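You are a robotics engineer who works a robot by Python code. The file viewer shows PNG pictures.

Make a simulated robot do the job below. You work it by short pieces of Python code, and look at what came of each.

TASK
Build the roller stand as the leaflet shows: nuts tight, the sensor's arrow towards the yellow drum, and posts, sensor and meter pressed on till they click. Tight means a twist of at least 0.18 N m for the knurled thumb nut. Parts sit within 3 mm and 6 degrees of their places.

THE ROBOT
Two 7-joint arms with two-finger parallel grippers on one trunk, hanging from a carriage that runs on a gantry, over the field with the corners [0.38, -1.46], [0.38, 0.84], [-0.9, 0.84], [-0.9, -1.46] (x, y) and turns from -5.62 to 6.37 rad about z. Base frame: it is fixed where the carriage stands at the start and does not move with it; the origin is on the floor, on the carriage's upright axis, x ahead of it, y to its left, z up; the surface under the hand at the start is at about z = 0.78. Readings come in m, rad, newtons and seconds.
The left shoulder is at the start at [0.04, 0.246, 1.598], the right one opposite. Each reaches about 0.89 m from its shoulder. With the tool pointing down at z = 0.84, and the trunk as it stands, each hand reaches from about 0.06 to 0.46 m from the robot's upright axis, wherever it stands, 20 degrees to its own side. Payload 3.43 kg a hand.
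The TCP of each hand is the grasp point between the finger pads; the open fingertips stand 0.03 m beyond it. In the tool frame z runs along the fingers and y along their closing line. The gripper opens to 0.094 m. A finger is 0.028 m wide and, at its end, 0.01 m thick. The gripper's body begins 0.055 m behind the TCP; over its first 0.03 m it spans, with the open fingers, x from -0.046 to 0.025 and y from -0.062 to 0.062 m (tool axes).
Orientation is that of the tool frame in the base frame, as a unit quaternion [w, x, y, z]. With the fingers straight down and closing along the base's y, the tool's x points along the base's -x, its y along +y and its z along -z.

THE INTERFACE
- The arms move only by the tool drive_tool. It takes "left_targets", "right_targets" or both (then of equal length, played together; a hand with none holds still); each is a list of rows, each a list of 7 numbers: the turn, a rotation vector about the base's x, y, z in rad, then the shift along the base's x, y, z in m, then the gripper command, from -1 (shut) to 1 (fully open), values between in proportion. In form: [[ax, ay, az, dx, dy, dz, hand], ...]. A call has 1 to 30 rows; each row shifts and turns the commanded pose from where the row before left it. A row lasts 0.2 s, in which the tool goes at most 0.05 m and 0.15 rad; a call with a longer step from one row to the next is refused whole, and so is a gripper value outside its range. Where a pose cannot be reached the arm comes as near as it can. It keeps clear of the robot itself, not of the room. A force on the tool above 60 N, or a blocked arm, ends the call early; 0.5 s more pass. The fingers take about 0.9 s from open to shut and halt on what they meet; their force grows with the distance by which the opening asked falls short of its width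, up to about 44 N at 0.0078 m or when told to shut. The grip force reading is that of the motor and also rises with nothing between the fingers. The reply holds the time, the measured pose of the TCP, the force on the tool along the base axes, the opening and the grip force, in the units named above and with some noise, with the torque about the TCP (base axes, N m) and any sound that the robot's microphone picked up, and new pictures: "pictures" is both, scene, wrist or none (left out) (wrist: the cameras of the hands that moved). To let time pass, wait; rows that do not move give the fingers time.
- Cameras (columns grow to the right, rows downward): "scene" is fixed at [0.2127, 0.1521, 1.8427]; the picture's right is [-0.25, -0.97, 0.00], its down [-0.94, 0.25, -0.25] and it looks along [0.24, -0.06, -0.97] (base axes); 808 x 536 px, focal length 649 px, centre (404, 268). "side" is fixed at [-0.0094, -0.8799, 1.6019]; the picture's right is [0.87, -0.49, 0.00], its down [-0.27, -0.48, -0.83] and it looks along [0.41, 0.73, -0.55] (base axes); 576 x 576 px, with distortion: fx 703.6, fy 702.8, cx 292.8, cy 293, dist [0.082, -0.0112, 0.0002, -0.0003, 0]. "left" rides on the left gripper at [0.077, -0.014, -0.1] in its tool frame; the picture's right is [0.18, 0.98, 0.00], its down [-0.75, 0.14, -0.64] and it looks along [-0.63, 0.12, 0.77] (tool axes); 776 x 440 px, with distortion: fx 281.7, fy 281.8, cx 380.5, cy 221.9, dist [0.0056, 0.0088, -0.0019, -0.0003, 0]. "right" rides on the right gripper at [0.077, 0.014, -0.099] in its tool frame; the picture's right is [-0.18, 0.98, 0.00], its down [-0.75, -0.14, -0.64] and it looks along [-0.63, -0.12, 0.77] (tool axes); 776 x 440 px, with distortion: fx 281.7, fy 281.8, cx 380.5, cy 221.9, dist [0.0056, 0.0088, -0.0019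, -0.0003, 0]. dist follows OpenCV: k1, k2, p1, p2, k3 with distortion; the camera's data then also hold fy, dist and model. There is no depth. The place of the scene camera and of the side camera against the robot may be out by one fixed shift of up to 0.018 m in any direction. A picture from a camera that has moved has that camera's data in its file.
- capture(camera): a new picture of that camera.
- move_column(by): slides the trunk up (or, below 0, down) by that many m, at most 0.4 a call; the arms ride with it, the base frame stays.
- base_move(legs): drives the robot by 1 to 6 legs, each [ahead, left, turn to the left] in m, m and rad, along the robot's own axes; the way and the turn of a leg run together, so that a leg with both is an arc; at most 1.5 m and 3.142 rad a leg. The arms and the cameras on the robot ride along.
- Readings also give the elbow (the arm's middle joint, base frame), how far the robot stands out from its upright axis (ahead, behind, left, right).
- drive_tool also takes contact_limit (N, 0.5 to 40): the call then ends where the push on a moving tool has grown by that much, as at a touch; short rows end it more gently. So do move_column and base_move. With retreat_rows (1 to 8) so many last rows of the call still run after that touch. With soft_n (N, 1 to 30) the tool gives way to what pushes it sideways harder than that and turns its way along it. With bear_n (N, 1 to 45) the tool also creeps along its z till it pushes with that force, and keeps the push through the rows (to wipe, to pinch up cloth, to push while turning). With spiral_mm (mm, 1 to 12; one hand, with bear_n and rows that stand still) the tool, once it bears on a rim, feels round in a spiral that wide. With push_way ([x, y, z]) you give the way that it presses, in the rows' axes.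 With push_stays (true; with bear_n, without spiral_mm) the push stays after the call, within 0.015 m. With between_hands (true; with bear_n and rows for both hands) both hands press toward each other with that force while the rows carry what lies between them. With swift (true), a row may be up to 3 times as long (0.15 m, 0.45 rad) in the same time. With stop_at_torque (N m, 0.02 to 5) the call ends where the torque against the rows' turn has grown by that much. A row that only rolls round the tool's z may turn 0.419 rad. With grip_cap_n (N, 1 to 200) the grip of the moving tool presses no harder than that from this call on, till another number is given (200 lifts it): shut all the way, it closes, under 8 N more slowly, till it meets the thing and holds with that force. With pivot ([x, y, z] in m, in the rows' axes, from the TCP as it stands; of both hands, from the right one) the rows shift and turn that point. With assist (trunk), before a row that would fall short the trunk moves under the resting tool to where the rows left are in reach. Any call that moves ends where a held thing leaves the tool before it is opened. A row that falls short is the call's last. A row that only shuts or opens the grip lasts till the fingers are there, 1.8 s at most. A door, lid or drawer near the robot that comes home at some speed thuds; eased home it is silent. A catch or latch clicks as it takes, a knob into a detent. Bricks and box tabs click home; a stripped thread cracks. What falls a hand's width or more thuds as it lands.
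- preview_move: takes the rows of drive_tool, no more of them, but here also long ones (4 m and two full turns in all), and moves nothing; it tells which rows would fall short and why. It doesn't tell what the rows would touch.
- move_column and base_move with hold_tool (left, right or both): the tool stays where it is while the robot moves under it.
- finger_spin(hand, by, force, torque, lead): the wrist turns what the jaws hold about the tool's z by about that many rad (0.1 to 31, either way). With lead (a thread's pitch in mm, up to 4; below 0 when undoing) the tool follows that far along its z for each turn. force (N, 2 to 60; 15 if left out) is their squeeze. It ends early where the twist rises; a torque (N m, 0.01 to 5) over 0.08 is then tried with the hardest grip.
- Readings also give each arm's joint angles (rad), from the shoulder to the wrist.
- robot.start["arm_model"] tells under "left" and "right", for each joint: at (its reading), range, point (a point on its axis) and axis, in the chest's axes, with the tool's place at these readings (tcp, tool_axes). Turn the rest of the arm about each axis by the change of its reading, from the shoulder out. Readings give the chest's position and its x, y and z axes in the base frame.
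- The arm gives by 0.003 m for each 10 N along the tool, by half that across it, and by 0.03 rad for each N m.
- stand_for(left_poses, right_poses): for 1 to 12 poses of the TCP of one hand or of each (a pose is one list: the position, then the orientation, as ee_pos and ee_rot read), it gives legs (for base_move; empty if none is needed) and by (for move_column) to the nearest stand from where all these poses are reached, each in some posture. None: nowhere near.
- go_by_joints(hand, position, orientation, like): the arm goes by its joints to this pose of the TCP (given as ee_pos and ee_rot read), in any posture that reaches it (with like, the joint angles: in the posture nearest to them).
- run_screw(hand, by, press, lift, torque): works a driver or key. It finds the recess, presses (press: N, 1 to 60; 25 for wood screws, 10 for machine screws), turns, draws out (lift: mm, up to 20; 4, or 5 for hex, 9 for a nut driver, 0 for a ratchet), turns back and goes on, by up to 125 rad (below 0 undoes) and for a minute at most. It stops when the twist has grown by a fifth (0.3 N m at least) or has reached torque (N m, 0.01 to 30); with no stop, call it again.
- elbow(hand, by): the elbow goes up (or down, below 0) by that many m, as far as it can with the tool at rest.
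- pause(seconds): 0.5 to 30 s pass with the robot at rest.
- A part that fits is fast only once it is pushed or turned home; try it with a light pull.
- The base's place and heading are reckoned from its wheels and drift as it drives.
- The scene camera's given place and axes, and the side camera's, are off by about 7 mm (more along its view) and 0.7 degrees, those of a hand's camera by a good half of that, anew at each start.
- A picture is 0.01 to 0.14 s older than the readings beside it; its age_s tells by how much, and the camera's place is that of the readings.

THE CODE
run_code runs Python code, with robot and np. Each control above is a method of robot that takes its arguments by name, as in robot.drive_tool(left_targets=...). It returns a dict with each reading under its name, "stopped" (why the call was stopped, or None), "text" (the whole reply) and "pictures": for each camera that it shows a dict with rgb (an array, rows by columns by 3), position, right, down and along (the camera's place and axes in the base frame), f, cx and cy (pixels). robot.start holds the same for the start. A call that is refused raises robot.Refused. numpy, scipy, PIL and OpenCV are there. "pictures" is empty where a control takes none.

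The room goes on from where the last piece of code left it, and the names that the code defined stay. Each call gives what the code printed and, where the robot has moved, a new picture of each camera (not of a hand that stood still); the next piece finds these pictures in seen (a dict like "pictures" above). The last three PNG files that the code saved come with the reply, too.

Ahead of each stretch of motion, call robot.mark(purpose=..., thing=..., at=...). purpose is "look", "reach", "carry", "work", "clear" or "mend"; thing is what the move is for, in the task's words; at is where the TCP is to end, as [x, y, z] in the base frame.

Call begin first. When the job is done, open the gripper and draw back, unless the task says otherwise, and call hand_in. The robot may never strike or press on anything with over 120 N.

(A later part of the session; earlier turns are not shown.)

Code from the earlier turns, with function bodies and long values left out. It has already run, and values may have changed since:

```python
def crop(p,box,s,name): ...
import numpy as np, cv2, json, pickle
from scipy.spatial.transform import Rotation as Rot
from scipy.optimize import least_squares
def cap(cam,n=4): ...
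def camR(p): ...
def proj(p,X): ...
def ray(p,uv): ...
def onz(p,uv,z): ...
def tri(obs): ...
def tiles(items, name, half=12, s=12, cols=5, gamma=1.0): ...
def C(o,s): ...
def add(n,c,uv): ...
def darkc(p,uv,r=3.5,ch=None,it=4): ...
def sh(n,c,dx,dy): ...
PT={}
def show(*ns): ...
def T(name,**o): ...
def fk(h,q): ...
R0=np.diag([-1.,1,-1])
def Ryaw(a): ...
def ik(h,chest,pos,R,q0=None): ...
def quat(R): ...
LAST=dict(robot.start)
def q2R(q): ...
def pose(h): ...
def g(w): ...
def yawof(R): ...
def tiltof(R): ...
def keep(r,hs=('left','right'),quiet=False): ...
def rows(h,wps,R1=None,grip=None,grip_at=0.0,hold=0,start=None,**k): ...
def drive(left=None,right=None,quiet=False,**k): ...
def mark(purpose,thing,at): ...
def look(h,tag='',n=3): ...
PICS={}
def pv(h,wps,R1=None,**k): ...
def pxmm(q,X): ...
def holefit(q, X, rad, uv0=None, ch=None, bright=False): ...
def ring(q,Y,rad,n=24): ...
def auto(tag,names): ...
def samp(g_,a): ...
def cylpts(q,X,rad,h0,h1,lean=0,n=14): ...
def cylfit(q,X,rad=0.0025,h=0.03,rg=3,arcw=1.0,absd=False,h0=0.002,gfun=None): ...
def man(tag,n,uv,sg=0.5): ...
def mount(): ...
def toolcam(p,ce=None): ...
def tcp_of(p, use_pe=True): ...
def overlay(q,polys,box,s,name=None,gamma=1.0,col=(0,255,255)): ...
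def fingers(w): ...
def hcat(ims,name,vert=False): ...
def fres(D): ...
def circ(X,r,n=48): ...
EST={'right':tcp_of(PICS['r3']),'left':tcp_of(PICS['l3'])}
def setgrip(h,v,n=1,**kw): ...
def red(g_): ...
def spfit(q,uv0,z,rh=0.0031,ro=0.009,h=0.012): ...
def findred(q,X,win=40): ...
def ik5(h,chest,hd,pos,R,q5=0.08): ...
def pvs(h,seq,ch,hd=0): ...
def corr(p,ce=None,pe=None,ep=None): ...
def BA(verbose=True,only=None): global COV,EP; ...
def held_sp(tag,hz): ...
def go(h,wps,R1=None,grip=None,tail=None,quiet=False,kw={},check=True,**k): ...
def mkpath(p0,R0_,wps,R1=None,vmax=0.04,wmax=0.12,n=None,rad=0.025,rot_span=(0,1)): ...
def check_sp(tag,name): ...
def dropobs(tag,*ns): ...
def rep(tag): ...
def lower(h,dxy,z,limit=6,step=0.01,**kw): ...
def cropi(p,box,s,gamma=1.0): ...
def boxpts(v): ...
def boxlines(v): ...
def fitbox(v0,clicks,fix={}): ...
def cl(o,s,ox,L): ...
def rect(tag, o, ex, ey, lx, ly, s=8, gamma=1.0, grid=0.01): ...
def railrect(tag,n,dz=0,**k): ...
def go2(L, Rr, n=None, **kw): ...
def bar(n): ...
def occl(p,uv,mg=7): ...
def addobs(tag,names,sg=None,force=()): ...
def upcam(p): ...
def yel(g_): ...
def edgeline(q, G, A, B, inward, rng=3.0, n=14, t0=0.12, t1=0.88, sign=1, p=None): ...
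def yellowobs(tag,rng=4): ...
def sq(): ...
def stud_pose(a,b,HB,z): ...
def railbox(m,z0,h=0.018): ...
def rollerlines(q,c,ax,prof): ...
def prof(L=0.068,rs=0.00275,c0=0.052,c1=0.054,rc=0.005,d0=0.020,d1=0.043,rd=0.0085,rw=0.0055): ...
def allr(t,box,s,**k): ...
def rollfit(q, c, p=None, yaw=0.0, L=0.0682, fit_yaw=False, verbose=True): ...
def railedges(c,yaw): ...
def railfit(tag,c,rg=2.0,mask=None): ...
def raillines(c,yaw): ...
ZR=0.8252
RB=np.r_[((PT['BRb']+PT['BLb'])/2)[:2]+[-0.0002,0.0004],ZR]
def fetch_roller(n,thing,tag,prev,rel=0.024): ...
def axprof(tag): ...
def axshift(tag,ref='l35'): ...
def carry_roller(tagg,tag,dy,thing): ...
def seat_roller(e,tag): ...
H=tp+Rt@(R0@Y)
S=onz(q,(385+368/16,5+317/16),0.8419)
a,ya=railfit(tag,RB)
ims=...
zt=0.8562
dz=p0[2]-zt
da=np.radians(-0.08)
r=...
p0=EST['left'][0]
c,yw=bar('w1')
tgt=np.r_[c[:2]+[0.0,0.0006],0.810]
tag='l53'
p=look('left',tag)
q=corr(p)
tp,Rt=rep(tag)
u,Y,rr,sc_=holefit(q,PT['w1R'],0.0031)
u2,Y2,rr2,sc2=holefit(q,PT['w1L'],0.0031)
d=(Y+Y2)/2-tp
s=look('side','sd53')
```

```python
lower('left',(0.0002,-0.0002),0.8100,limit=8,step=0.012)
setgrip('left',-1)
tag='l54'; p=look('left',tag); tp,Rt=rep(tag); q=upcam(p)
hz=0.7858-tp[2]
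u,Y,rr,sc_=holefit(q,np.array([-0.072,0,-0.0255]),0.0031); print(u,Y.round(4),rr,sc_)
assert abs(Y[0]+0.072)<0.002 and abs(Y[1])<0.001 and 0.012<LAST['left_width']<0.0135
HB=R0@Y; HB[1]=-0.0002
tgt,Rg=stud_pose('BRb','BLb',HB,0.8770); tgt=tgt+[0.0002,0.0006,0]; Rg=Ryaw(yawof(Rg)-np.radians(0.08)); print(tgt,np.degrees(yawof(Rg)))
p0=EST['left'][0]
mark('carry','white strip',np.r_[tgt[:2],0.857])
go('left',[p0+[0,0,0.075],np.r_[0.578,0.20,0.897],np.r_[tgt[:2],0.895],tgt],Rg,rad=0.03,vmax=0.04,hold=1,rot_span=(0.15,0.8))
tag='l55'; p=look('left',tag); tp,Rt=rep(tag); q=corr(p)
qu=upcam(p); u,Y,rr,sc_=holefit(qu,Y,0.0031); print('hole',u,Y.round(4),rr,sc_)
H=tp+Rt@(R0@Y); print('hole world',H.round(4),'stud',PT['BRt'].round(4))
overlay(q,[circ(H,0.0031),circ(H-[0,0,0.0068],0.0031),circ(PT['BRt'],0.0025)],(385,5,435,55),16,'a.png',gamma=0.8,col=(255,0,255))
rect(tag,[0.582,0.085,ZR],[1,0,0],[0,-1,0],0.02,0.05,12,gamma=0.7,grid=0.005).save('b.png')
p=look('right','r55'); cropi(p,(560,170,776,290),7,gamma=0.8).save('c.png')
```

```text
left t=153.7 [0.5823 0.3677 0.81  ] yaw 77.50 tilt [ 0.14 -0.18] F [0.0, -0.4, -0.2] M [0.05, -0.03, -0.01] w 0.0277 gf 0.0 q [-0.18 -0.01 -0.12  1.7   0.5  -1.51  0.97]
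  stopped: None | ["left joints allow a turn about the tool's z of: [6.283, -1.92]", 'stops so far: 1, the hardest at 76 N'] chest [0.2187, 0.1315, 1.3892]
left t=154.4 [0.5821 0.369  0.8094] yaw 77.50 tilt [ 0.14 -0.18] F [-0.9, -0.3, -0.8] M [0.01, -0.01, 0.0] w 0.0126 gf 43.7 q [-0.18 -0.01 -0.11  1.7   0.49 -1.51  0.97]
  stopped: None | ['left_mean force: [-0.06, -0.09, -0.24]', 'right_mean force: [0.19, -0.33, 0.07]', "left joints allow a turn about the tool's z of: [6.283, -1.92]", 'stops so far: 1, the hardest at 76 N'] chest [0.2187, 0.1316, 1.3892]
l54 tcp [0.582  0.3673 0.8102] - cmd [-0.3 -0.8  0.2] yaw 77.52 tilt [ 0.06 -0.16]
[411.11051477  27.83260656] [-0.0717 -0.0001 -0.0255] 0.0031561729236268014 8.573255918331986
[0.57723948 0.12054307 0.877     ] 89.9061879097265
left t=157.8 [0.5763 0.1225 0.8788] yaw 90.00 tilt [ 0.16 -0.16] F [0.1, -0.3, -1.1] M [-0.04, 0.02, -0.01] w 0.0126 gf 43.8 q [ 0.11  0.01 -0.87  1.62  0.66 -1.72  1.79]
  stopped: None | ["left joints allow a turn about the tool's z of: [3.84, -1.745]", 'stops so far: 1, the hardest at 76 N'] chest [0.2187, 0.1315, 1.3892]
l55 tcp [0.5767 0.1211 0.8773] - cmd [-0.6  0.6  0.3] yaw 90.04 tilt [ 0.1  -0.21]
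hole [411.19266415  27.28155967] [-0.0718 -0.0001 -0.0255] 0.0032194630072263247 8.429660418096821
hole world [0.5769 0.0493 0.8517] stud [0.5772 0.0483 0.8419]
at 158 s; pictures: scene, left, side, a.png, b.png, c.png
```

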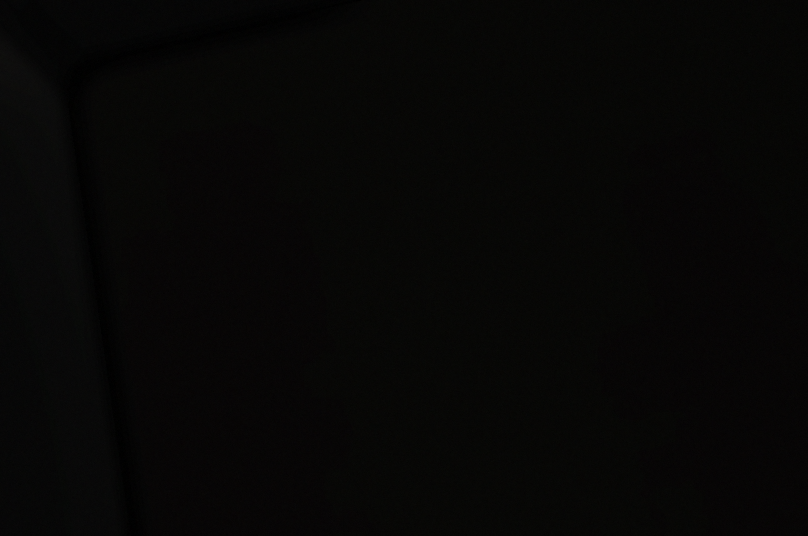

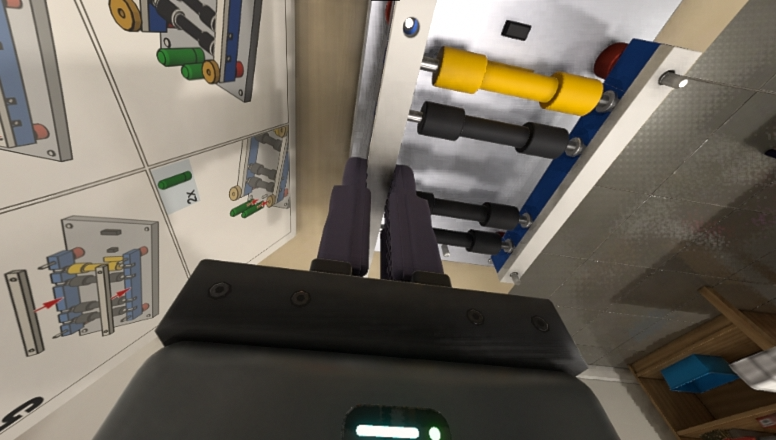

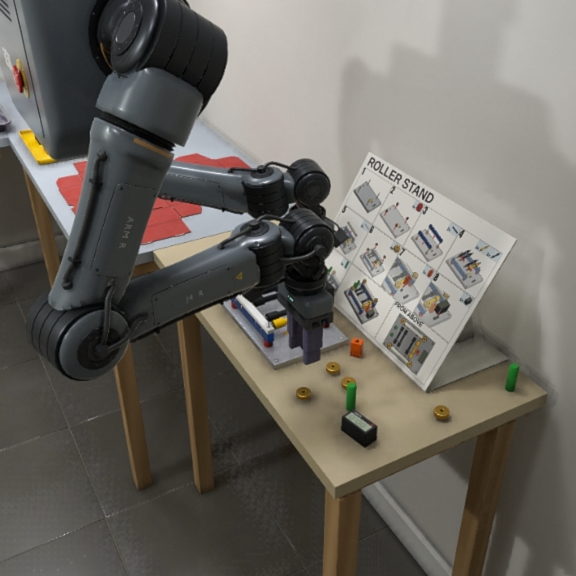

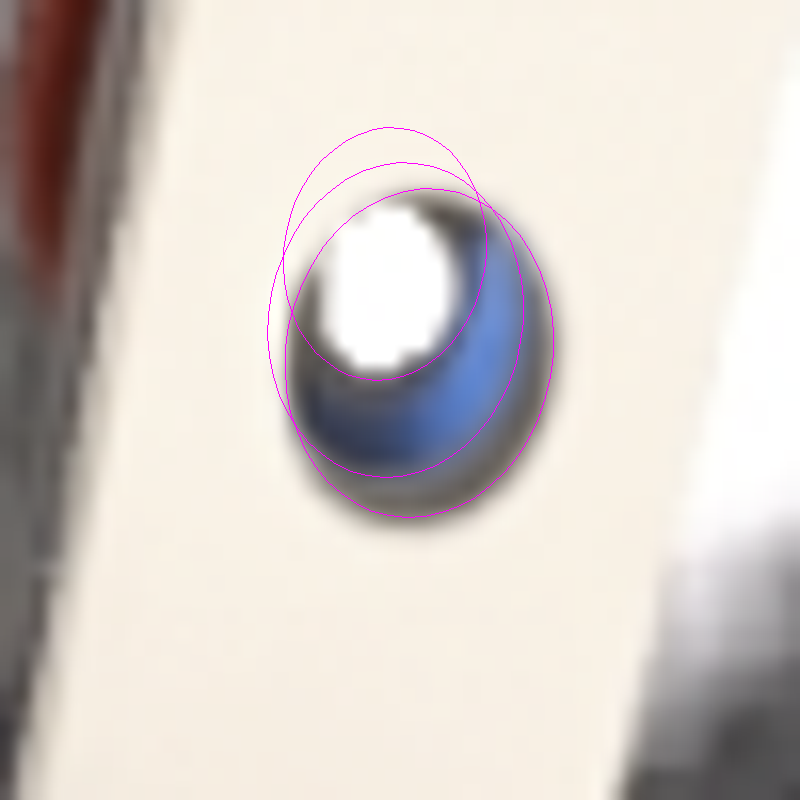

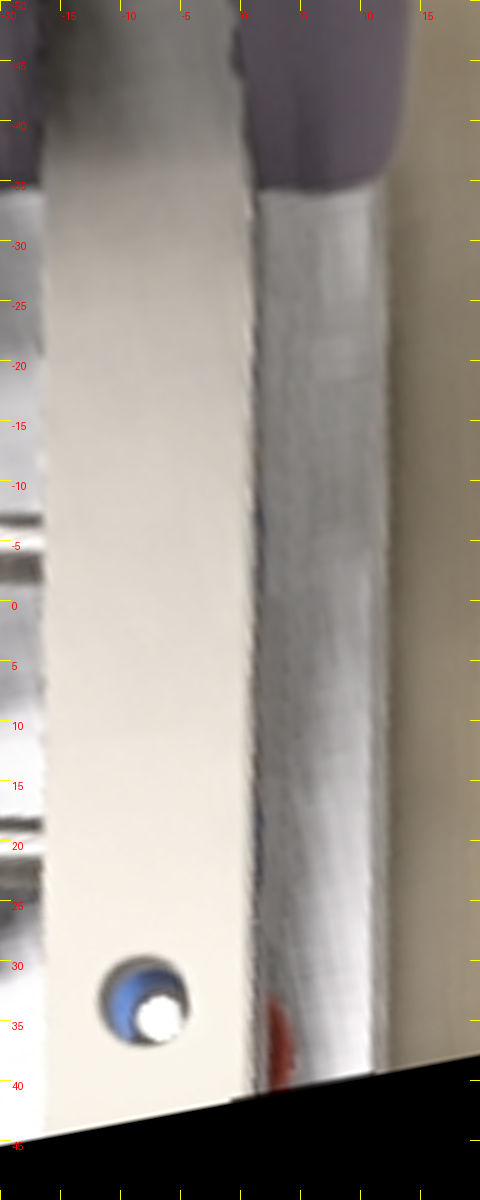

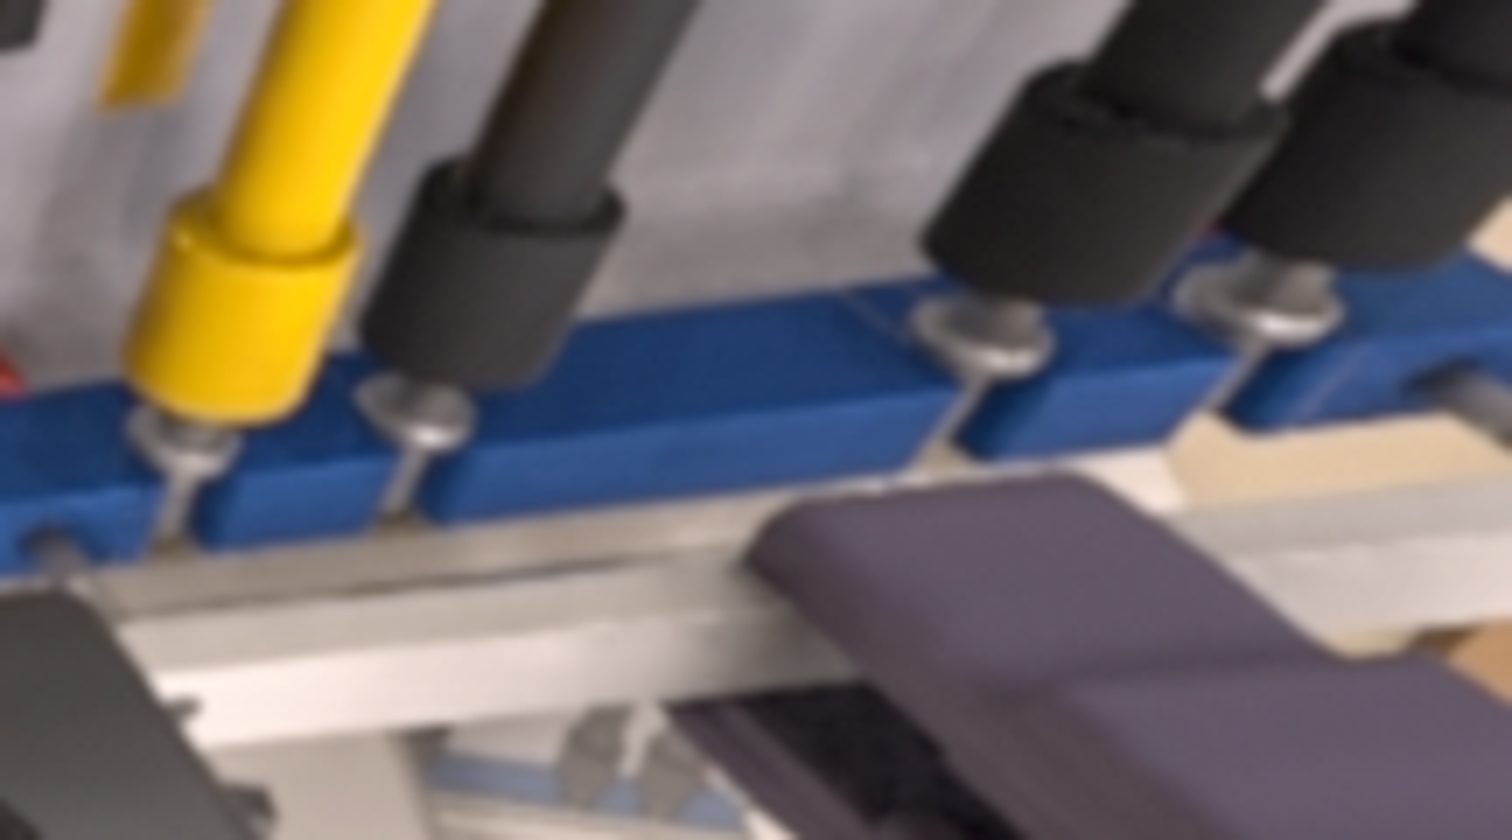

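```python
p0=EST['left'][0]; zt=0.8568; dz=p0[2]-zt
e=np.array([-0.0001,-0.0004])
r=drive(left=[[0,0,0,e[0],e[1],-0.001,-1],[0,0,0,0,0,-0.006,-1],[0,0,0,0,0,-(dz-0.007)/2,-1],[0,0,0,0,0,-(dz-0.007)/2,-1]],contact_limit=6)
EST['left']=(np.array([p0[0]+e[0],p0[1]+e[1],zt if r['stopped'] is None else pose('left')[0][2]]),EST['left'][1])
tag='l56'; p=look('left',tag); rep(tag); cropi(p,(360,0,460,80),10,gamma=0.8).save('b.png')
p=look('right','r56'); cropi(p,(560,170,776,290),7,gamma=0.8).save('c.png')
```

```text
left t=159.2 [0.5761 0.1199 0.8578] yaw 90.00 tilt [ 0.16 -0.16] F [0.5, -0.3, 1.0] M [-0.11, 0.04, -0.03] w 0.0126 gf 44.0 q [ 0.09 -0.02 -0.84  1.56  0.65 -1.65  1.77]
  stopped: None | ["left joints allow a turn about the tool's z of: [4.363, -1.92]", 'stops so far: 1, the hardest at 76 N'] chest [0.2187, 0.1316, 1.3893]
l56 tcp [0.5756 0.1195 0.8572] - cmd [-1.6 -0.6  0.4] yaw 90.07 tilt [ 0.13 -0.11]
at 159 s; pictures: scene, left, side, b.png, c.png
```

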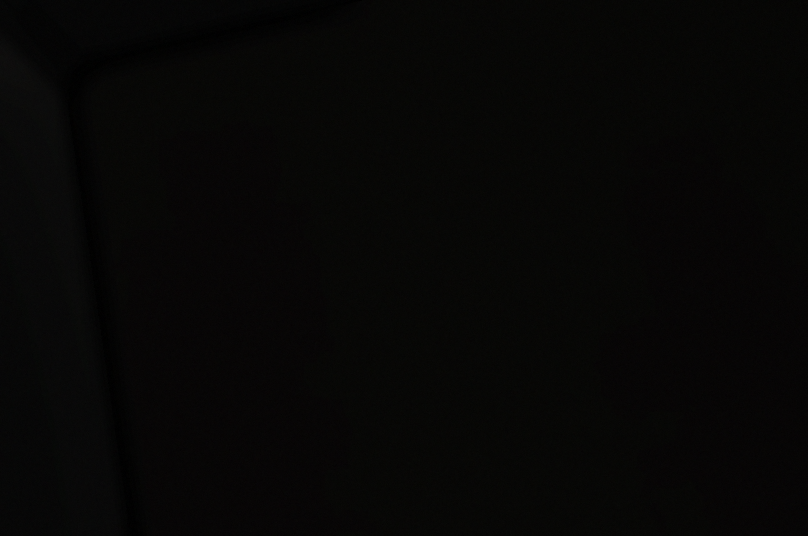

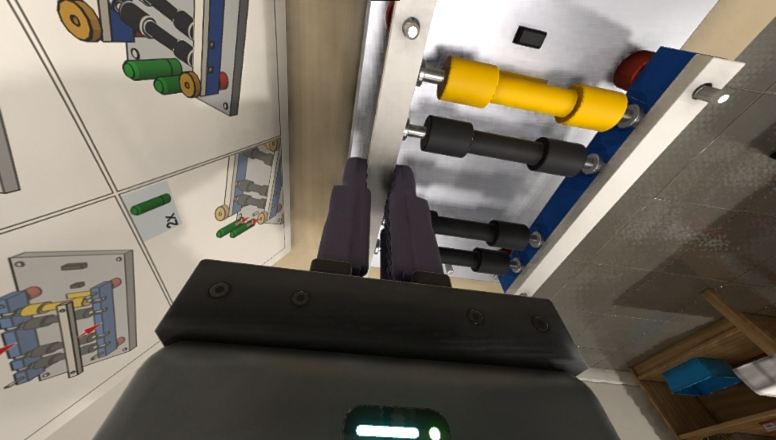

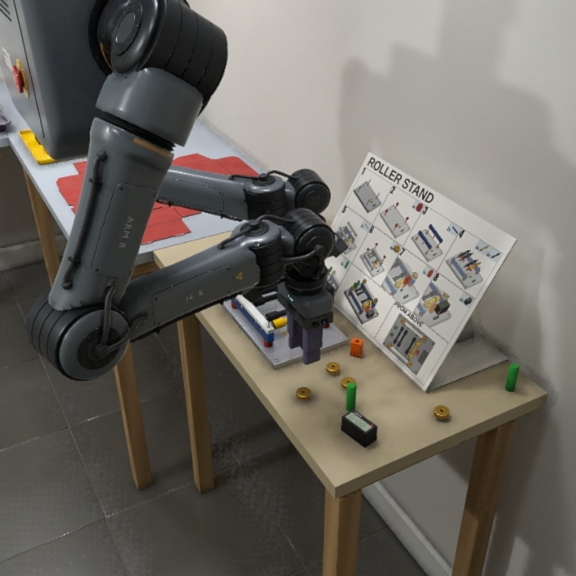

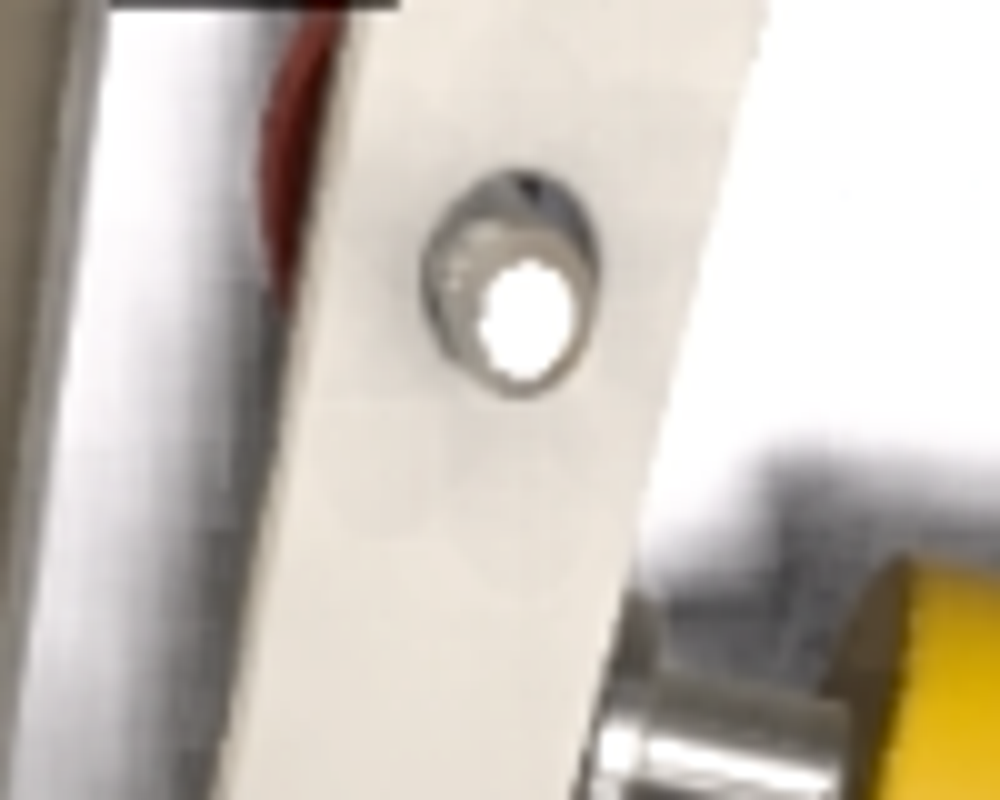

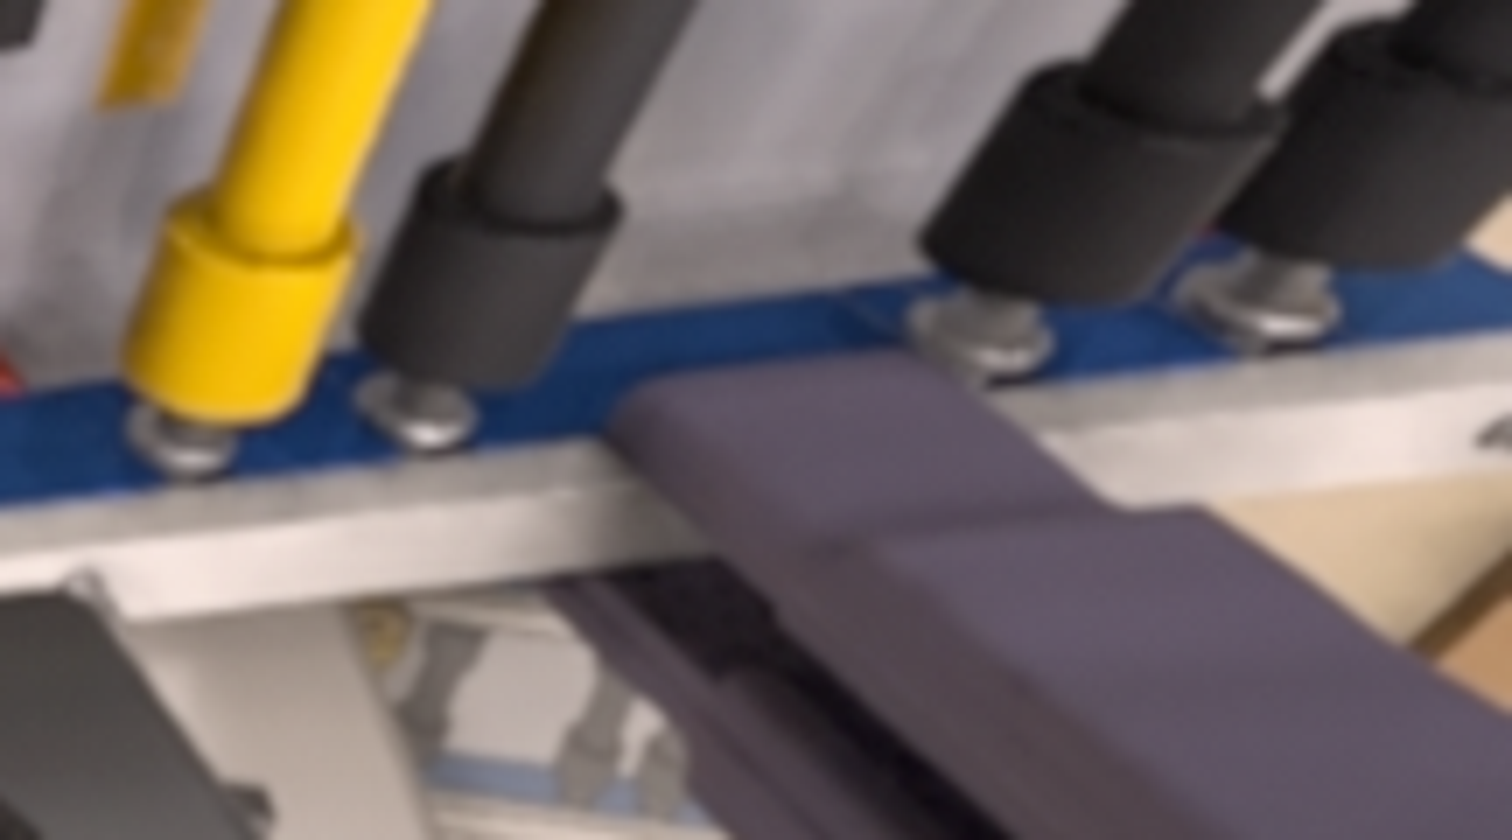

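```python
items=[]
for t,n in [('r4','n3'),('r5','n1'),('r10','n4'),('r14','n1'),('r19','n3'),('r19','n1'),('r56','n3'),('r56','n1'),('l41','n1'),('r11','n2'),('r15','n2'),('r10','n2')]:
    q=corr(PICS[t]); u=proj(q,PT[n]-[0,0,0.005])[0]; s=pxmm(q,PT[n])
    if 0<u[0]<776 and 0<u[1]<440:
        h=int(24*s); im=cropi(PICS[t],(int(u[0])-h,int(u[1])-h,int(u[0])+h,int(u[1])+h),190/h,gamma=0.8); items.append(im); print(t,n,u.round(),round(s,2),(q['position']-PT[n]).round(3))
hcat(items[:4],'a.png'); hcat(items[4:8],'b.png'); 
cropi(PICS['sd53'],(285,350,460,430),9).save('c.png')
```

```text
r4 n3 [480. 190.] 2.03 [-0.087 -0.034  0.114]
r5 n1 [535. 278.] 1.51 [-0.168 -0.075  0.117]
r10 n4 [299. 294.] 1.42 [-0.158  0.089  0.116]
r19 n3 [214. 248.] 1.67 [-0.103  0.123  0.117]
r19 n1 [310. 315.] 1.31 [-0.183  0.089  0.117]
r56 n3 [378. 113.] 1.36 [-0.072  0.015  0.209]
r56 n1 [430. 194.] 1.11 [-0.153 -0.018  0.209]
l41 n1 [106. 132.] 1.77 [-0.093  0.14   0.153]
r11 n2 [511. 137.] 2.3 [-0.062 -0.048  0.116]
r15 n2 [283.  35.] 2.86 [-0.008  0.038  0.117]
r10 n2 [510. 136.] 2.31 [-0.062 -0.047  0.116]
at 159 s; pictures: a.png, b.png, c.png
```

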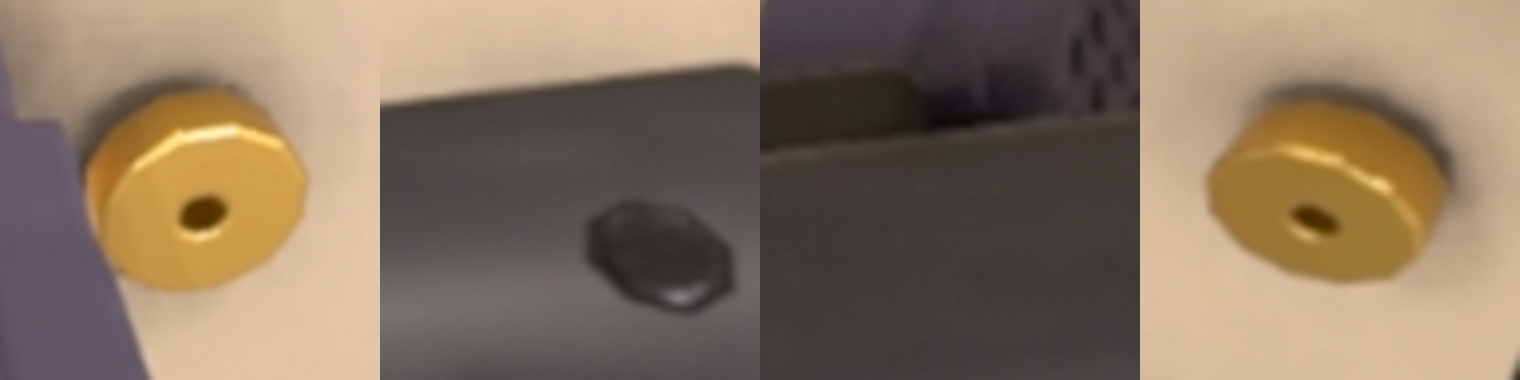

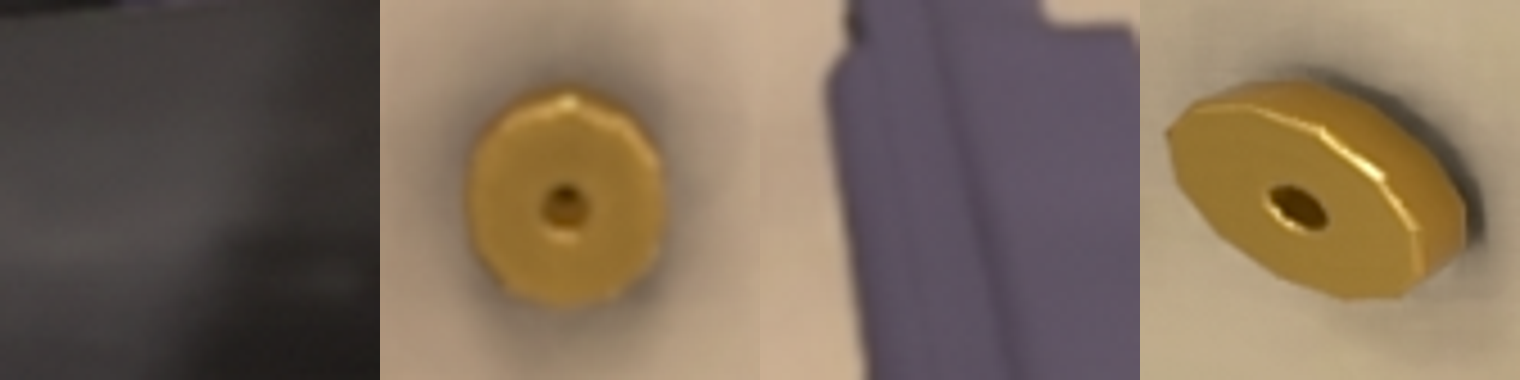

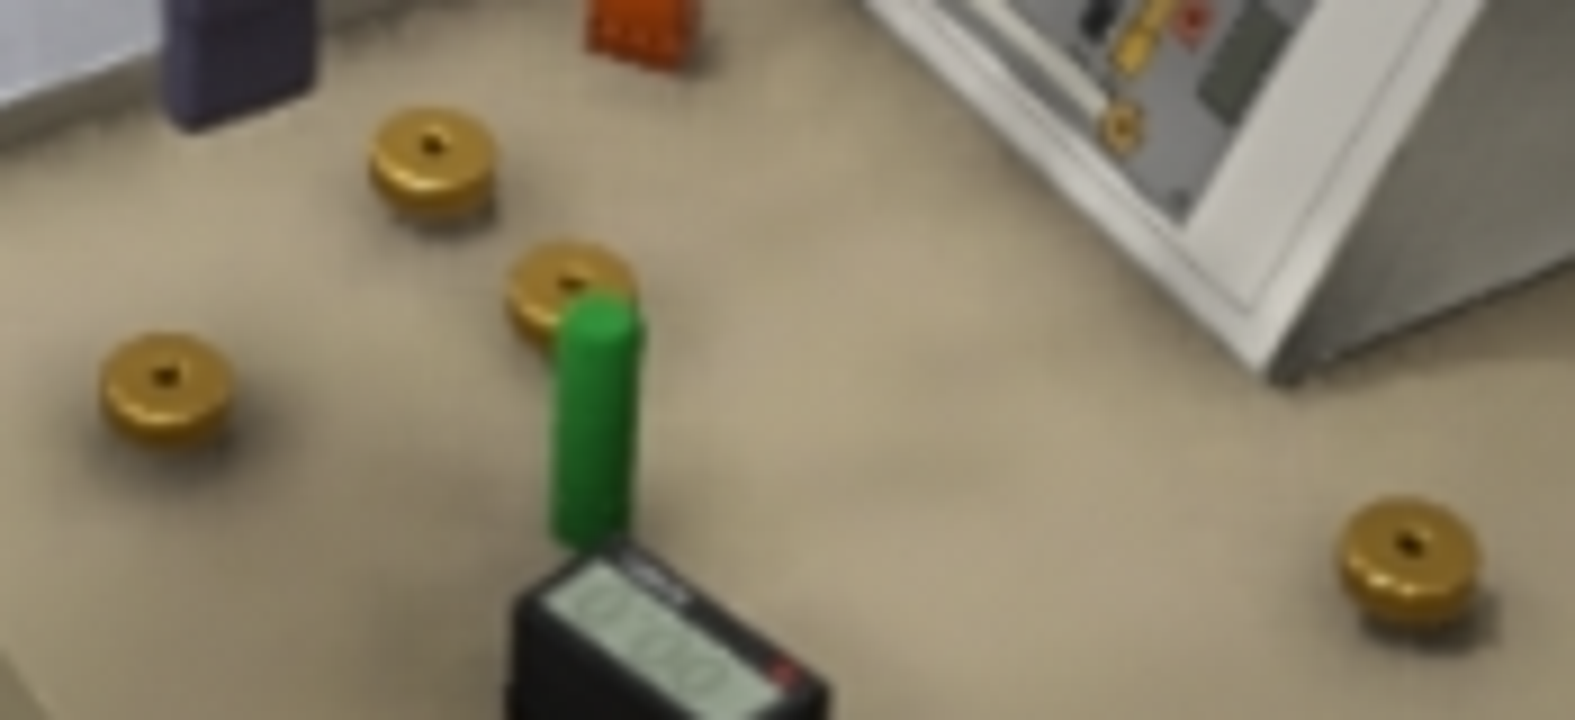

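```python
def brass(q):
    f=q['rgb'].astype(np.float32); return np.ascontiguousarray(cv2.GaussianBlur((f[...,0]-f[...,2])/(f[...,0]+f[...,2]+10),(0,0),0.4))
def nutverts(c,phi,R,h,N=12,ch=0.0006):
    t=phi+np.arange(N)*2*np.pi/N+np.pi/N; U=np.c_[np.cos(t),np.sin(t),0*t]; c=np.array(c,float)   # phi: normal of a flat
    return np.vstack([c+U*(R-ch),c+U*R-[0,0,ch],c+U*R-[0,0,h-ch],c+U*(R-ch)-[0,0,h]])
def nutedge(q,c,p=None,R=0.013,h=0.009,thr=None,mg=3):
    # outline points of the brass blob round c
    G=brass(q); u0=proj(q,np.array(c)-[0,0,h/2])[0]; s=pxmm(q,np.array(c)); out=[]
    H=cv2.convexHull(proj(q,nutverts(c,0,R,h)).astype(np.float32))
    for a in np.linspace(0,2*np.pi,120,endpoint=False):
        d=np.array([np.cos(a),np.sin(a)]); rs=np.arange(4*s,24*s,0.25); P=u0+rs[:,None]*d
        dist=np.array([cv2.pointPolygonTest(H,(float(x),float(y)),True) for x,y in P]); m=np.abs(dist)<3.5*s
        if m.sum()<5: continue
        P=P[m]
        if P.min()<2 or P[:,0].max()>773 or P[:,1].max()>G.shape[0]-3: continue
        v=samp(G,P-0.6*d)-samp(G,P+0.6*d); k=np.argmax(v)
        if v[k]<0.06 or k in(0,len(v)-1): continue
        w=np.clip(v-0.5*v[k],0,None)*(np.abs(np.arange(len(v))-k)<8); u=(P*w[:,None]).sum(0)/w.sum()
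        if p is not None and occl(p,u,mg): continue
        out.append(u)
    return np.array(out)
def nutres(q,E,c,phi,R,h,N=12):
    H=cv2.convexHull(proj(q,nutverts(c,phi,R,h,N)).astype(np.float32)*16)
    return np.array([cv2.pointPolygonTest(H,(float(x*16),float(y*16)),True)/16 for x,y in E])
VIEWS={'n3':['r4','r19','r20','r56','r5','r3'],'n1':['l41','l40','l36','l38'],'n2':['r10','r11','r15','r14','l36','l38'],'n4':['r3','r2','r23','r56']}
ED={}
for n,ts in VIEWS.items():
    for t in ts:
        q=corr(PICS[t]); E=nutedge(q,PT[n],PICS[t]); ED[n,t]=(q,E); print(n,t,len(E),end='; ')
print()
for N in (10,12,16):
  for n in ['n3','n2']:
    ts=[t for t in VIEWS[n] if len(ED[n,t][1])>50]; best=None
    for ph in np.arange(0,2*np.pi/N,2*np.pi/N/4):
        def f(v): return np.concatenate([nutres(*ED[n,t],[PT[n][0]+v[4+2*i]*1e-3,PT[n][1]+v[5+2*i]*1e-3,PT[n][2]+v[3]*1e-3],v[0]*0.1,v[1]*1e-3,v[2]*1e-3,N) for i,t in enumerate(ts)]+[v[4:]*2])
        s=least_squares(f,np.r_[ph*10,13,9,0,np.zeros(2*len(ts))],diff_step=None,jac=lambda v:np.array([(f(v+0.03*e)-f(v-0.03*e))/0.06 for e in np.eye(len(v))]).T,loss='soft_l1',f_scale=0.3,max_nfev=12)
        if best is None or s.cost<best.cost: best=s
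    print(N,n,round(best.cost,2),np.degrees(best.x[0]*.1).round(1),best.x[1:].round(2))
```

```text
n3 r4 93; n3 r19 120; n3 r20 120; n3 r56 120; n3 r5 120; n3 r3 83; n1 l41 120; n1 l40 120; n1 l36 120; n1 l38 120; n2 r10 120; n2 r11 120; n2 r15 83; n2 r14 84; n2 l36 120; n2 l38 120; n4 r3 0; n4 r2 8; n4 r23 0; n4 r56 0; 
10 n3 40.49 27.3 [12.65  9.47  0.23  0.   -0.05  0.09  0.01 -0.02  0.01  0.1  -0.66  0.23 -0.24  0.23  0.21]
10 n2 83.8 3.3 [12.61  9.83  0.52  0.12  0.03  0.17  0.06  0.15 -0.21  0.15 -0.27  0.03  0.08  0.04  0.16]
12 n3 32.5 1.5 [12.64  9.13  0.09  0.01 -0.02  0.04  0.04 -0.08  0.05  0.13 -0.63  0.21 -0.2   0.24  0.22]
12 n2 66.18 16.8 [12.56  9.53  0.41  0.06  0.06  0.11  0.06  0.05 -0.12  0.07 -0.19 -0.03  0.01 -0.02  0.05]
16 n3 32.47 14.8 [12.53  9.06  0.08  0.01 -0.07  0.05  0.05 -0.07  0.05  0.12 -0.63  0.22 -0.24  0.27  0.19]
16 n2 76.07 18.5 [12.43  9.55  0.39  0.1   0.04  0.15  0.06  0.12 -0.14  0.15 -0.21 -0.02  0.01 -0.01  0.06]
at 159 s; pictures: none, as the robot has not moved
```

```python
def nutfit(n,views,c=None,R=0.0126,h=0.0092,verbose=True):
    c=PT[n] if c is None else c; best=None
    for ph in np.radians([0,7.5,15,22.5]):
        def f(v): return np.concatenate([nutres(q,E,[c[0]+v[1+2*i]*1e-3,c[1]+v[2+2*i]*1e-3,c[2]],v[0]*0.1,R,h) for i,(q,E) in enumerate(views)])
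        s=least_squares(f,np.r_[ph*10,np.zeros(2*len(views))],jac=lambda v:np.array([(f(v+0.03*e)-f(v-0.03*e))/0.06 for e in np.eye(len(v))]).T,loss='soft_l1',f_scale=0.3,max_nfev=12)
        if best is None or s.cost<best.cost: best=s
    if verbose: print(n,round(best.cost,2),(np.degrees(best.x[0]*.1)%30).round(1),best.x[1:].round(2))
    return best.x[0]*.1,best.x[1:].reshape(-1,2)*1e-3
PHI={}; ims=[]
for n in ['n3','n2','n1']:
    ts=[t for t in VIEWS[n] if len(ED[n,t][1])>50]; PHI[n],d=nutfit(n,[ED[n,t] for t in ts])
    for i in (0,1):
        q=ED[n,ts[i]][0]; c=PT[n]+np.r_[d[i],0]; V=nutverts(c,PHI[n],0.0126,0.0092); u=proj(q,c-[0,0,0.004])[0]; hh=int(20*pxmm(q,c))
        ims.append(overlay(q,[V[list(range(12))+[0]],V[[36+k for k in list(range(12))+[0]]]],(int(u[0])-hh,int(u[1])-hh,int(u[0])+hh,int(u[1])+hh),250/hh,gamma=0.8,col=(0,0,255)))
hcat(ims[:3],'a.png'); hcat(ims[3:],'b.png')
print(LAST['right_joint angles'],robot.start['arm_model']['right'])
```

```text
n3 32.19 1.4 [ 0.1   0.05  0.15 -0.1   0.02 -0.09  0.17 -0.65  0.3  -0.15  0.28  0.28]
n2 69.01 16.9 [ 0.19  0.19  0.24  0.2   0.09 -0.26  0.11 -0.32  0.13 -0.31  0.17 -0.3 ]
n1 24.01 14.9 [ 0.11 -0.3   0.15 -0.28  0.26 -0.32  0.27 -0.35]
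[-0.604, 0.166, -0.195, 2.279, 0.288, -1.66, -0.033] {'at': [0.33912, -0.00297, -0.00419, 1.29207, -0.01012, -1.63118, 0.01501], 'range': [[-1.15192, 2.96706], [-0.40143, 2.56563], [-2.56563, 2.56563], [0.03491, 2.51327], [-1.46608, 1.46608], [-2.00713, 2.00713], [-3.00197, 3.00197]], 'point': [[0.04, -0.1732, 0.0], [0.04, -0.2462, 0.0], [0.0738, -0.2459, -0.0958], [0.1822, -0.2451, -0.3091], [0.4666, -0.2436, -0.3232], [0.5446, -0.2425, -0.3185], [0.5446, -0.2424, -0.3735]], 'axis': [[0.0, -1.0, 0.0], [-0.9431, 0.0, -0.3326], [0.3326, 0.0029, -0.9431], [0.0049, -1.0, -0.0013], [0.0603, 0.0016, -0.9982], [0.015, -0.9999, -0.0007], [0.0, 0.0007, -1.0]], 'slides': [False, False, False, False, False, False, False], 'tcp': [0.5446, -0.2423, -0.5085], 'tool_axes': [[-1.0, 0.0001, 0.0], [0.0001, 1.0, 0.0007], [0.0, 0.0007, -1.0]]}
at 159 s; pictures: a.png, b.png
```

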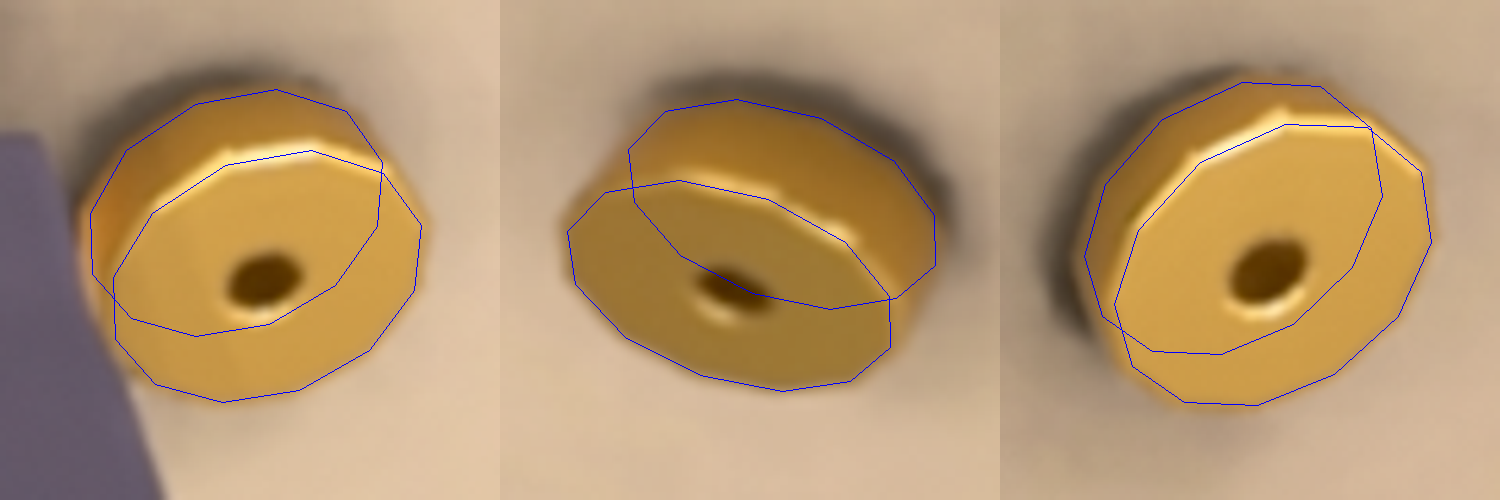

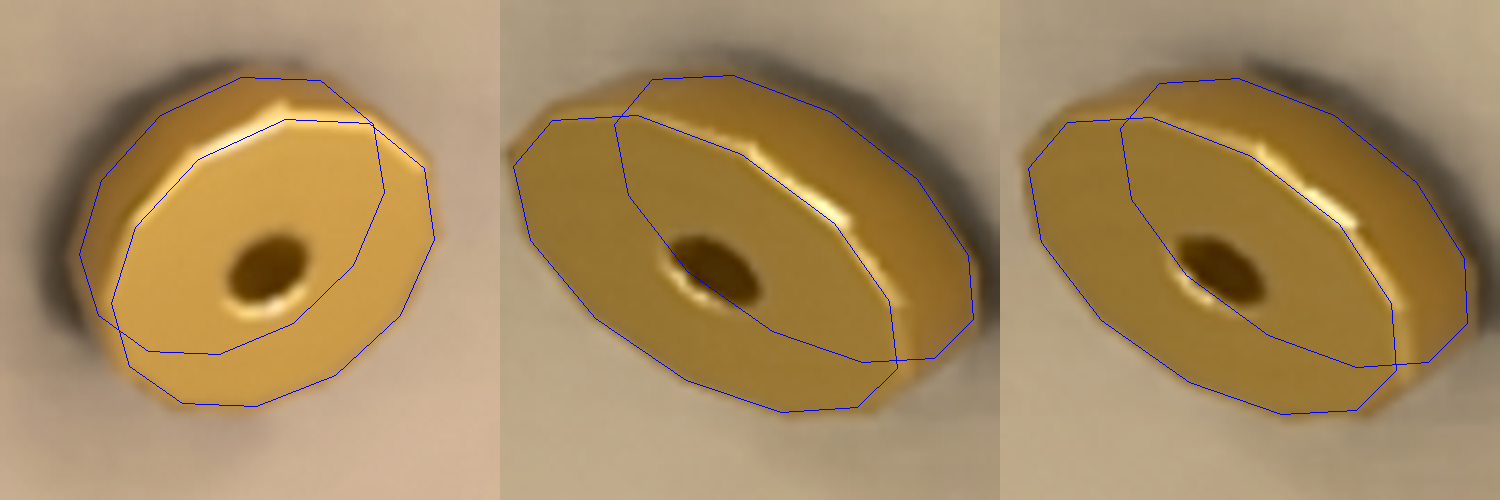

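```python
def simcam(h,pos,R):
    p=PICS['l56' if h=='left' else 'r56']; q=toolcam(p); q2=dict(q)
    q2['position']=np.array(pos)+R@q['position']
    for k in('right','down','along'): q2[k]=R@q[k]
    q2['w']=0.028; return q2
for pos,yw in [((0.50,0.40,0.90),0),((0.50,0.40,0.88),-20),((0.50,0.39,0.87),-35),((0.50,0.38,0.86),-60),((0.48,0.36,0.86),-90)]:
    R=Ryaw(np.radians(yw)); q=simcam('left',pos,R); pp=dict(PICS['l56']); pp['w']=0.028
    print(pos,yw,[(n,proj(q,PT[n])[0].round().tolist(),occl(pp,proj(q,PT[n])[0])) for n in['FLt','BLt','FRt','BRt','pFt','pBt']])
    p0,Rc=EST['left']
    print('   ',robot.preview_move(left_targets=[[0,0,0,0,0,0.04,-1],[*map(float,Rot.from_matrix(R@Rc.T).as_rotvec()),*map(float,np.array(pos)-p0-[0,0,0.04]),-1]])['text'][:200])
ch=np.array(LAST['chest position'])
for n in ['FRt','BRt','FLt','BLt']:
    for z in (0.876,0.864):
        qq,e=ik5('right',ch,0,np.r_[PT[n][:2],z],R0); print(n,z,qq.round(2),round(e,4))
```

```text
(0.5, 0.4, 0.9) 0 [('FLt', [-140.0, -52.0], False), ('BLt', [60.0, 207.0], False), ('FRt', [-1879.0, -607.0], False), ('BRt', [-280.0, 166.0], False), ('pFt', [77.0, 73.0], False), ('pBt', [104.0, 130.0], False)]
    every row is in reach
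(0.5, 0.4, 0.88) -20 [('FLt', [-40.0, 152.0], False), ('BLt', [139.0, 294.0], False), ('FRt', [-361.0, 184.0], False), ('BRt', [-27.0, 314.0], False), ('pFt', [118.0, 182.0], False), ('pBt', [152.0, 220.0], False)]
    every row is in reach
(0.5, 0.39, 0.87) -35 [('FLt', [51.0, 239.0], False), ('BLt', [209.0, 332.0], True), ('FRt', [-88.0, 300.0], False), ('BRt', [98.0, 365.0], False), ('pFt', [172.0, 236.0], False), ('pBt', [207.0, 263.0], True)]
    every row is in reach
(0.5, 0.38, 0.86) -60 [('FLt', [170.0, 318.0], True), ('BLt', [311.0, 364.0], True), ('FRt', [126.0, 379.0], True), ('BRt', [246.0, 405.0], True), ('pFt', [253.0, 288.0], True), ('pBt', [289.0, 303.0], True)]
    every row is in reach
(0.48, 0.36, 0.86) -90 [('FLt', [313.0, 347.0], True), ('BLt', [447.0, 358.0], True), ('FRt', [308.0, 404.0], True), ('BRt', [409.0, 410.0], True), ('pFt', [367.0, 303.0], True), ('pBt', [403.0, 307.0], True)]
    every row is in reach
FRt 0.876 [-0.32  0.28 -0.68  2.07  0.08 -1.65  0.65] 0.0
FRt 0.864 [-0.32  0.28 -0.68  2.04  0.08 -1.62  0.65] 0.0
BRt 0.876 [-0.09  0.06 -0.5   1.81  0.08 -1.7   0.42] 0.0
BRt 0.864 [-0.09  0.06 -0.49  1.78  0.08 -1.67  0.42] 0.0
FLt 0.876 [-0.04  0.08 -1.03  1.79  0.08 -1.7   0.95] 0.0
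FLt 0.864 [-0.04  0.08 -1.03  1.76  0.08 -1.67  0.95] 0.0
BLt 0.876 [ 0.11 -0.1  -0.78  1.53  0.08 -1.68  0.71] 0.0
BLt 0.864 [ 0.11 -0.1  -0.78  1.5   0.08 -1.64  0.71] 0.0
at 159 s; pictures: scene, side
```

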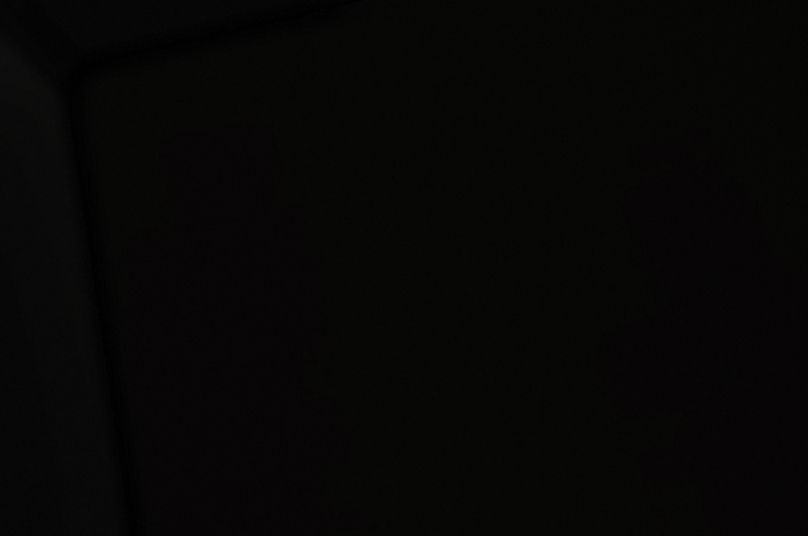

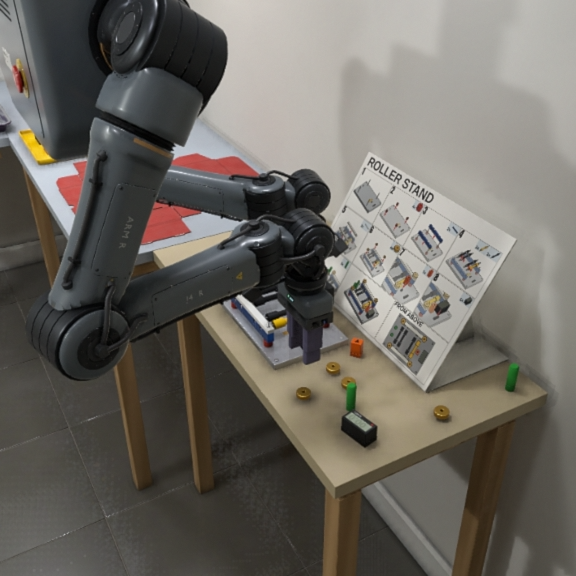

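```python
for pos,yw,tl in [((0.52,0.45,0.92),0,-30),((0.52,0.45,0.90),-10,-30),((0.54,0.44,0.90),0,-35),((0.56,0.45,0.90),0,-40),((0.52,0.45,0.92),-15,-22)]:
    R=Rot.from_euler('x',np.radians(tl)).as_matrix()@Ryaw(np.radians(yw)); q=simcam('left',pos,R); pp=dict(PICS['l56']); pp['w']=0.022
    print(pos,yw,tl,R[:,2].round(2),q['position'].round(3),[(n,proj(q,PT[n])[0].round().astype(int).tolist(),int(occl(pp,proj(q,PT[n])[0]))) for n in['FLt','BLt','FRt','BRt','pFt','pBt']])
    p0,Rc=EST['left']
    print('   ',robot.preview_move(left_targets=[[0,0,0,0,0,0.04,-1],[*map(float,Rot.from_matrix(R@Rc.T).as_rotvec()),*map(float,np.array(pos)-p0-[0,0,0.04]),-1]])['text'][:200])
    qq,e=ik5('left',ch,0,pos,R); print('   ',qq.round(2),round(e,4))
```

```text
(0.52, 0.45, 0.92) 0 -30 [ 0.   -0.5  -0.87] [0.438 0.488 1.015] [('FLt', [151, -52], 0), ('BLt', [193, 116], 0), ('FRt', [35, -93], 0), ('BRt', [108, 72], 0), ('pFt', [225, 28], 0), ('pBt', [231, 71], 0)]
    left hand would fall short: row 2 (row 2: the arm would meet the robot's body; short by 0.131 m and 0.628 rad; another posture of the arm reaches the last pose; with assist the robot looks for a place
    [ 0.05 -0.42  0.83  1.99  0.08 -2.09 -0.88] 0.0
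(0.52, 0.45, 0.9) -10 -30 [ 0.   -0.5  -0.87] [0.437 0.501 0.988] [('FLt', [126, 2], 0), ('BLt', [195, 153], 0), ('FRt', [38, -10], 0), ('BRt', [122, 124], 0), ('pFt', [210, 63], 0), ('pBt', [223, 103], 0)]
    left hand would fall short: row 2 (row 2: the arm would meet the robot's body; short by 0.156 m and 0.838 rad; another posture of the arm reaches the last pose; with assist the robot looks for a place
    [ 0.05 -0.42  0.85  1.93  0.08 -2.04 -1.08] 0.0
(0.54, 0.44, 0.9) 0 -35 [ 0.   -0.57 -0.82] [0.458 0.486 0.991] [('FLt', [157, -89], 0), ('BLt', [201, 101], 0), ('FRt', [55, -120], 0), ('BRt', [124, 56], 0), ('pFt', [236, 7], 0), ('pBt', [242, 54], 0)]
    left hand would fall short: row 2 (row 2: the arm would meet the robot's body; short by 0.169 m and 0.873 rad; another posture of the arm reaches the last pose; with assist the robot looks for a place
    [ 0.13 -0.42  0.9   1.86  0.08 -2.08 -0.91] 0.0
(0.56, 0.45, 0.9) 0 -40 [ 0.   -0.64 -0.77] [0.478 0.504 0.987] [('FLt', [179, -122], 0), ('BLt', [216, 75], 0), ('FRt', [95, -139], 0), ('BRt', [151, 35], 0), ('pFt', [254, -20], 0), ('pBt', [258, 29], 0)]
    left hand would fall short: row 2 (row 2: the arm would meet the robot's body; short by 0.209 m and 1.065 rad; another posture of the arm reaches the last pose; with assist the robot looks for a place
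    [ 0.23 -0.37  0.97  1.75  0.08 -2.13 -0.93] 0.0
(0.52, 0.45, 0.92) -15 -22 [ 0.   -0.37 -0.93] [0.438 0.495 1.011] [('FLt', [104, 32], 0), ('BLt', [188, 172], 0), ('FRt', [2, 32], 0), ('BRt', [104, 157], 0), ('pFt', [192, 82], 0), ('pBt', [209, 120], 0)]
    left hand would fall short: row 2 (row 2: the arm would meet the robot's body; short by 0.108 m and 0.593 rad; another posture of the arm reaches the last pose; with assist the robot looks for a place
    [-0.06 -0.39  0.69  2.05  0.08 -2.   -1.05] 0.0
at 159 s; pictures: scene, side
```

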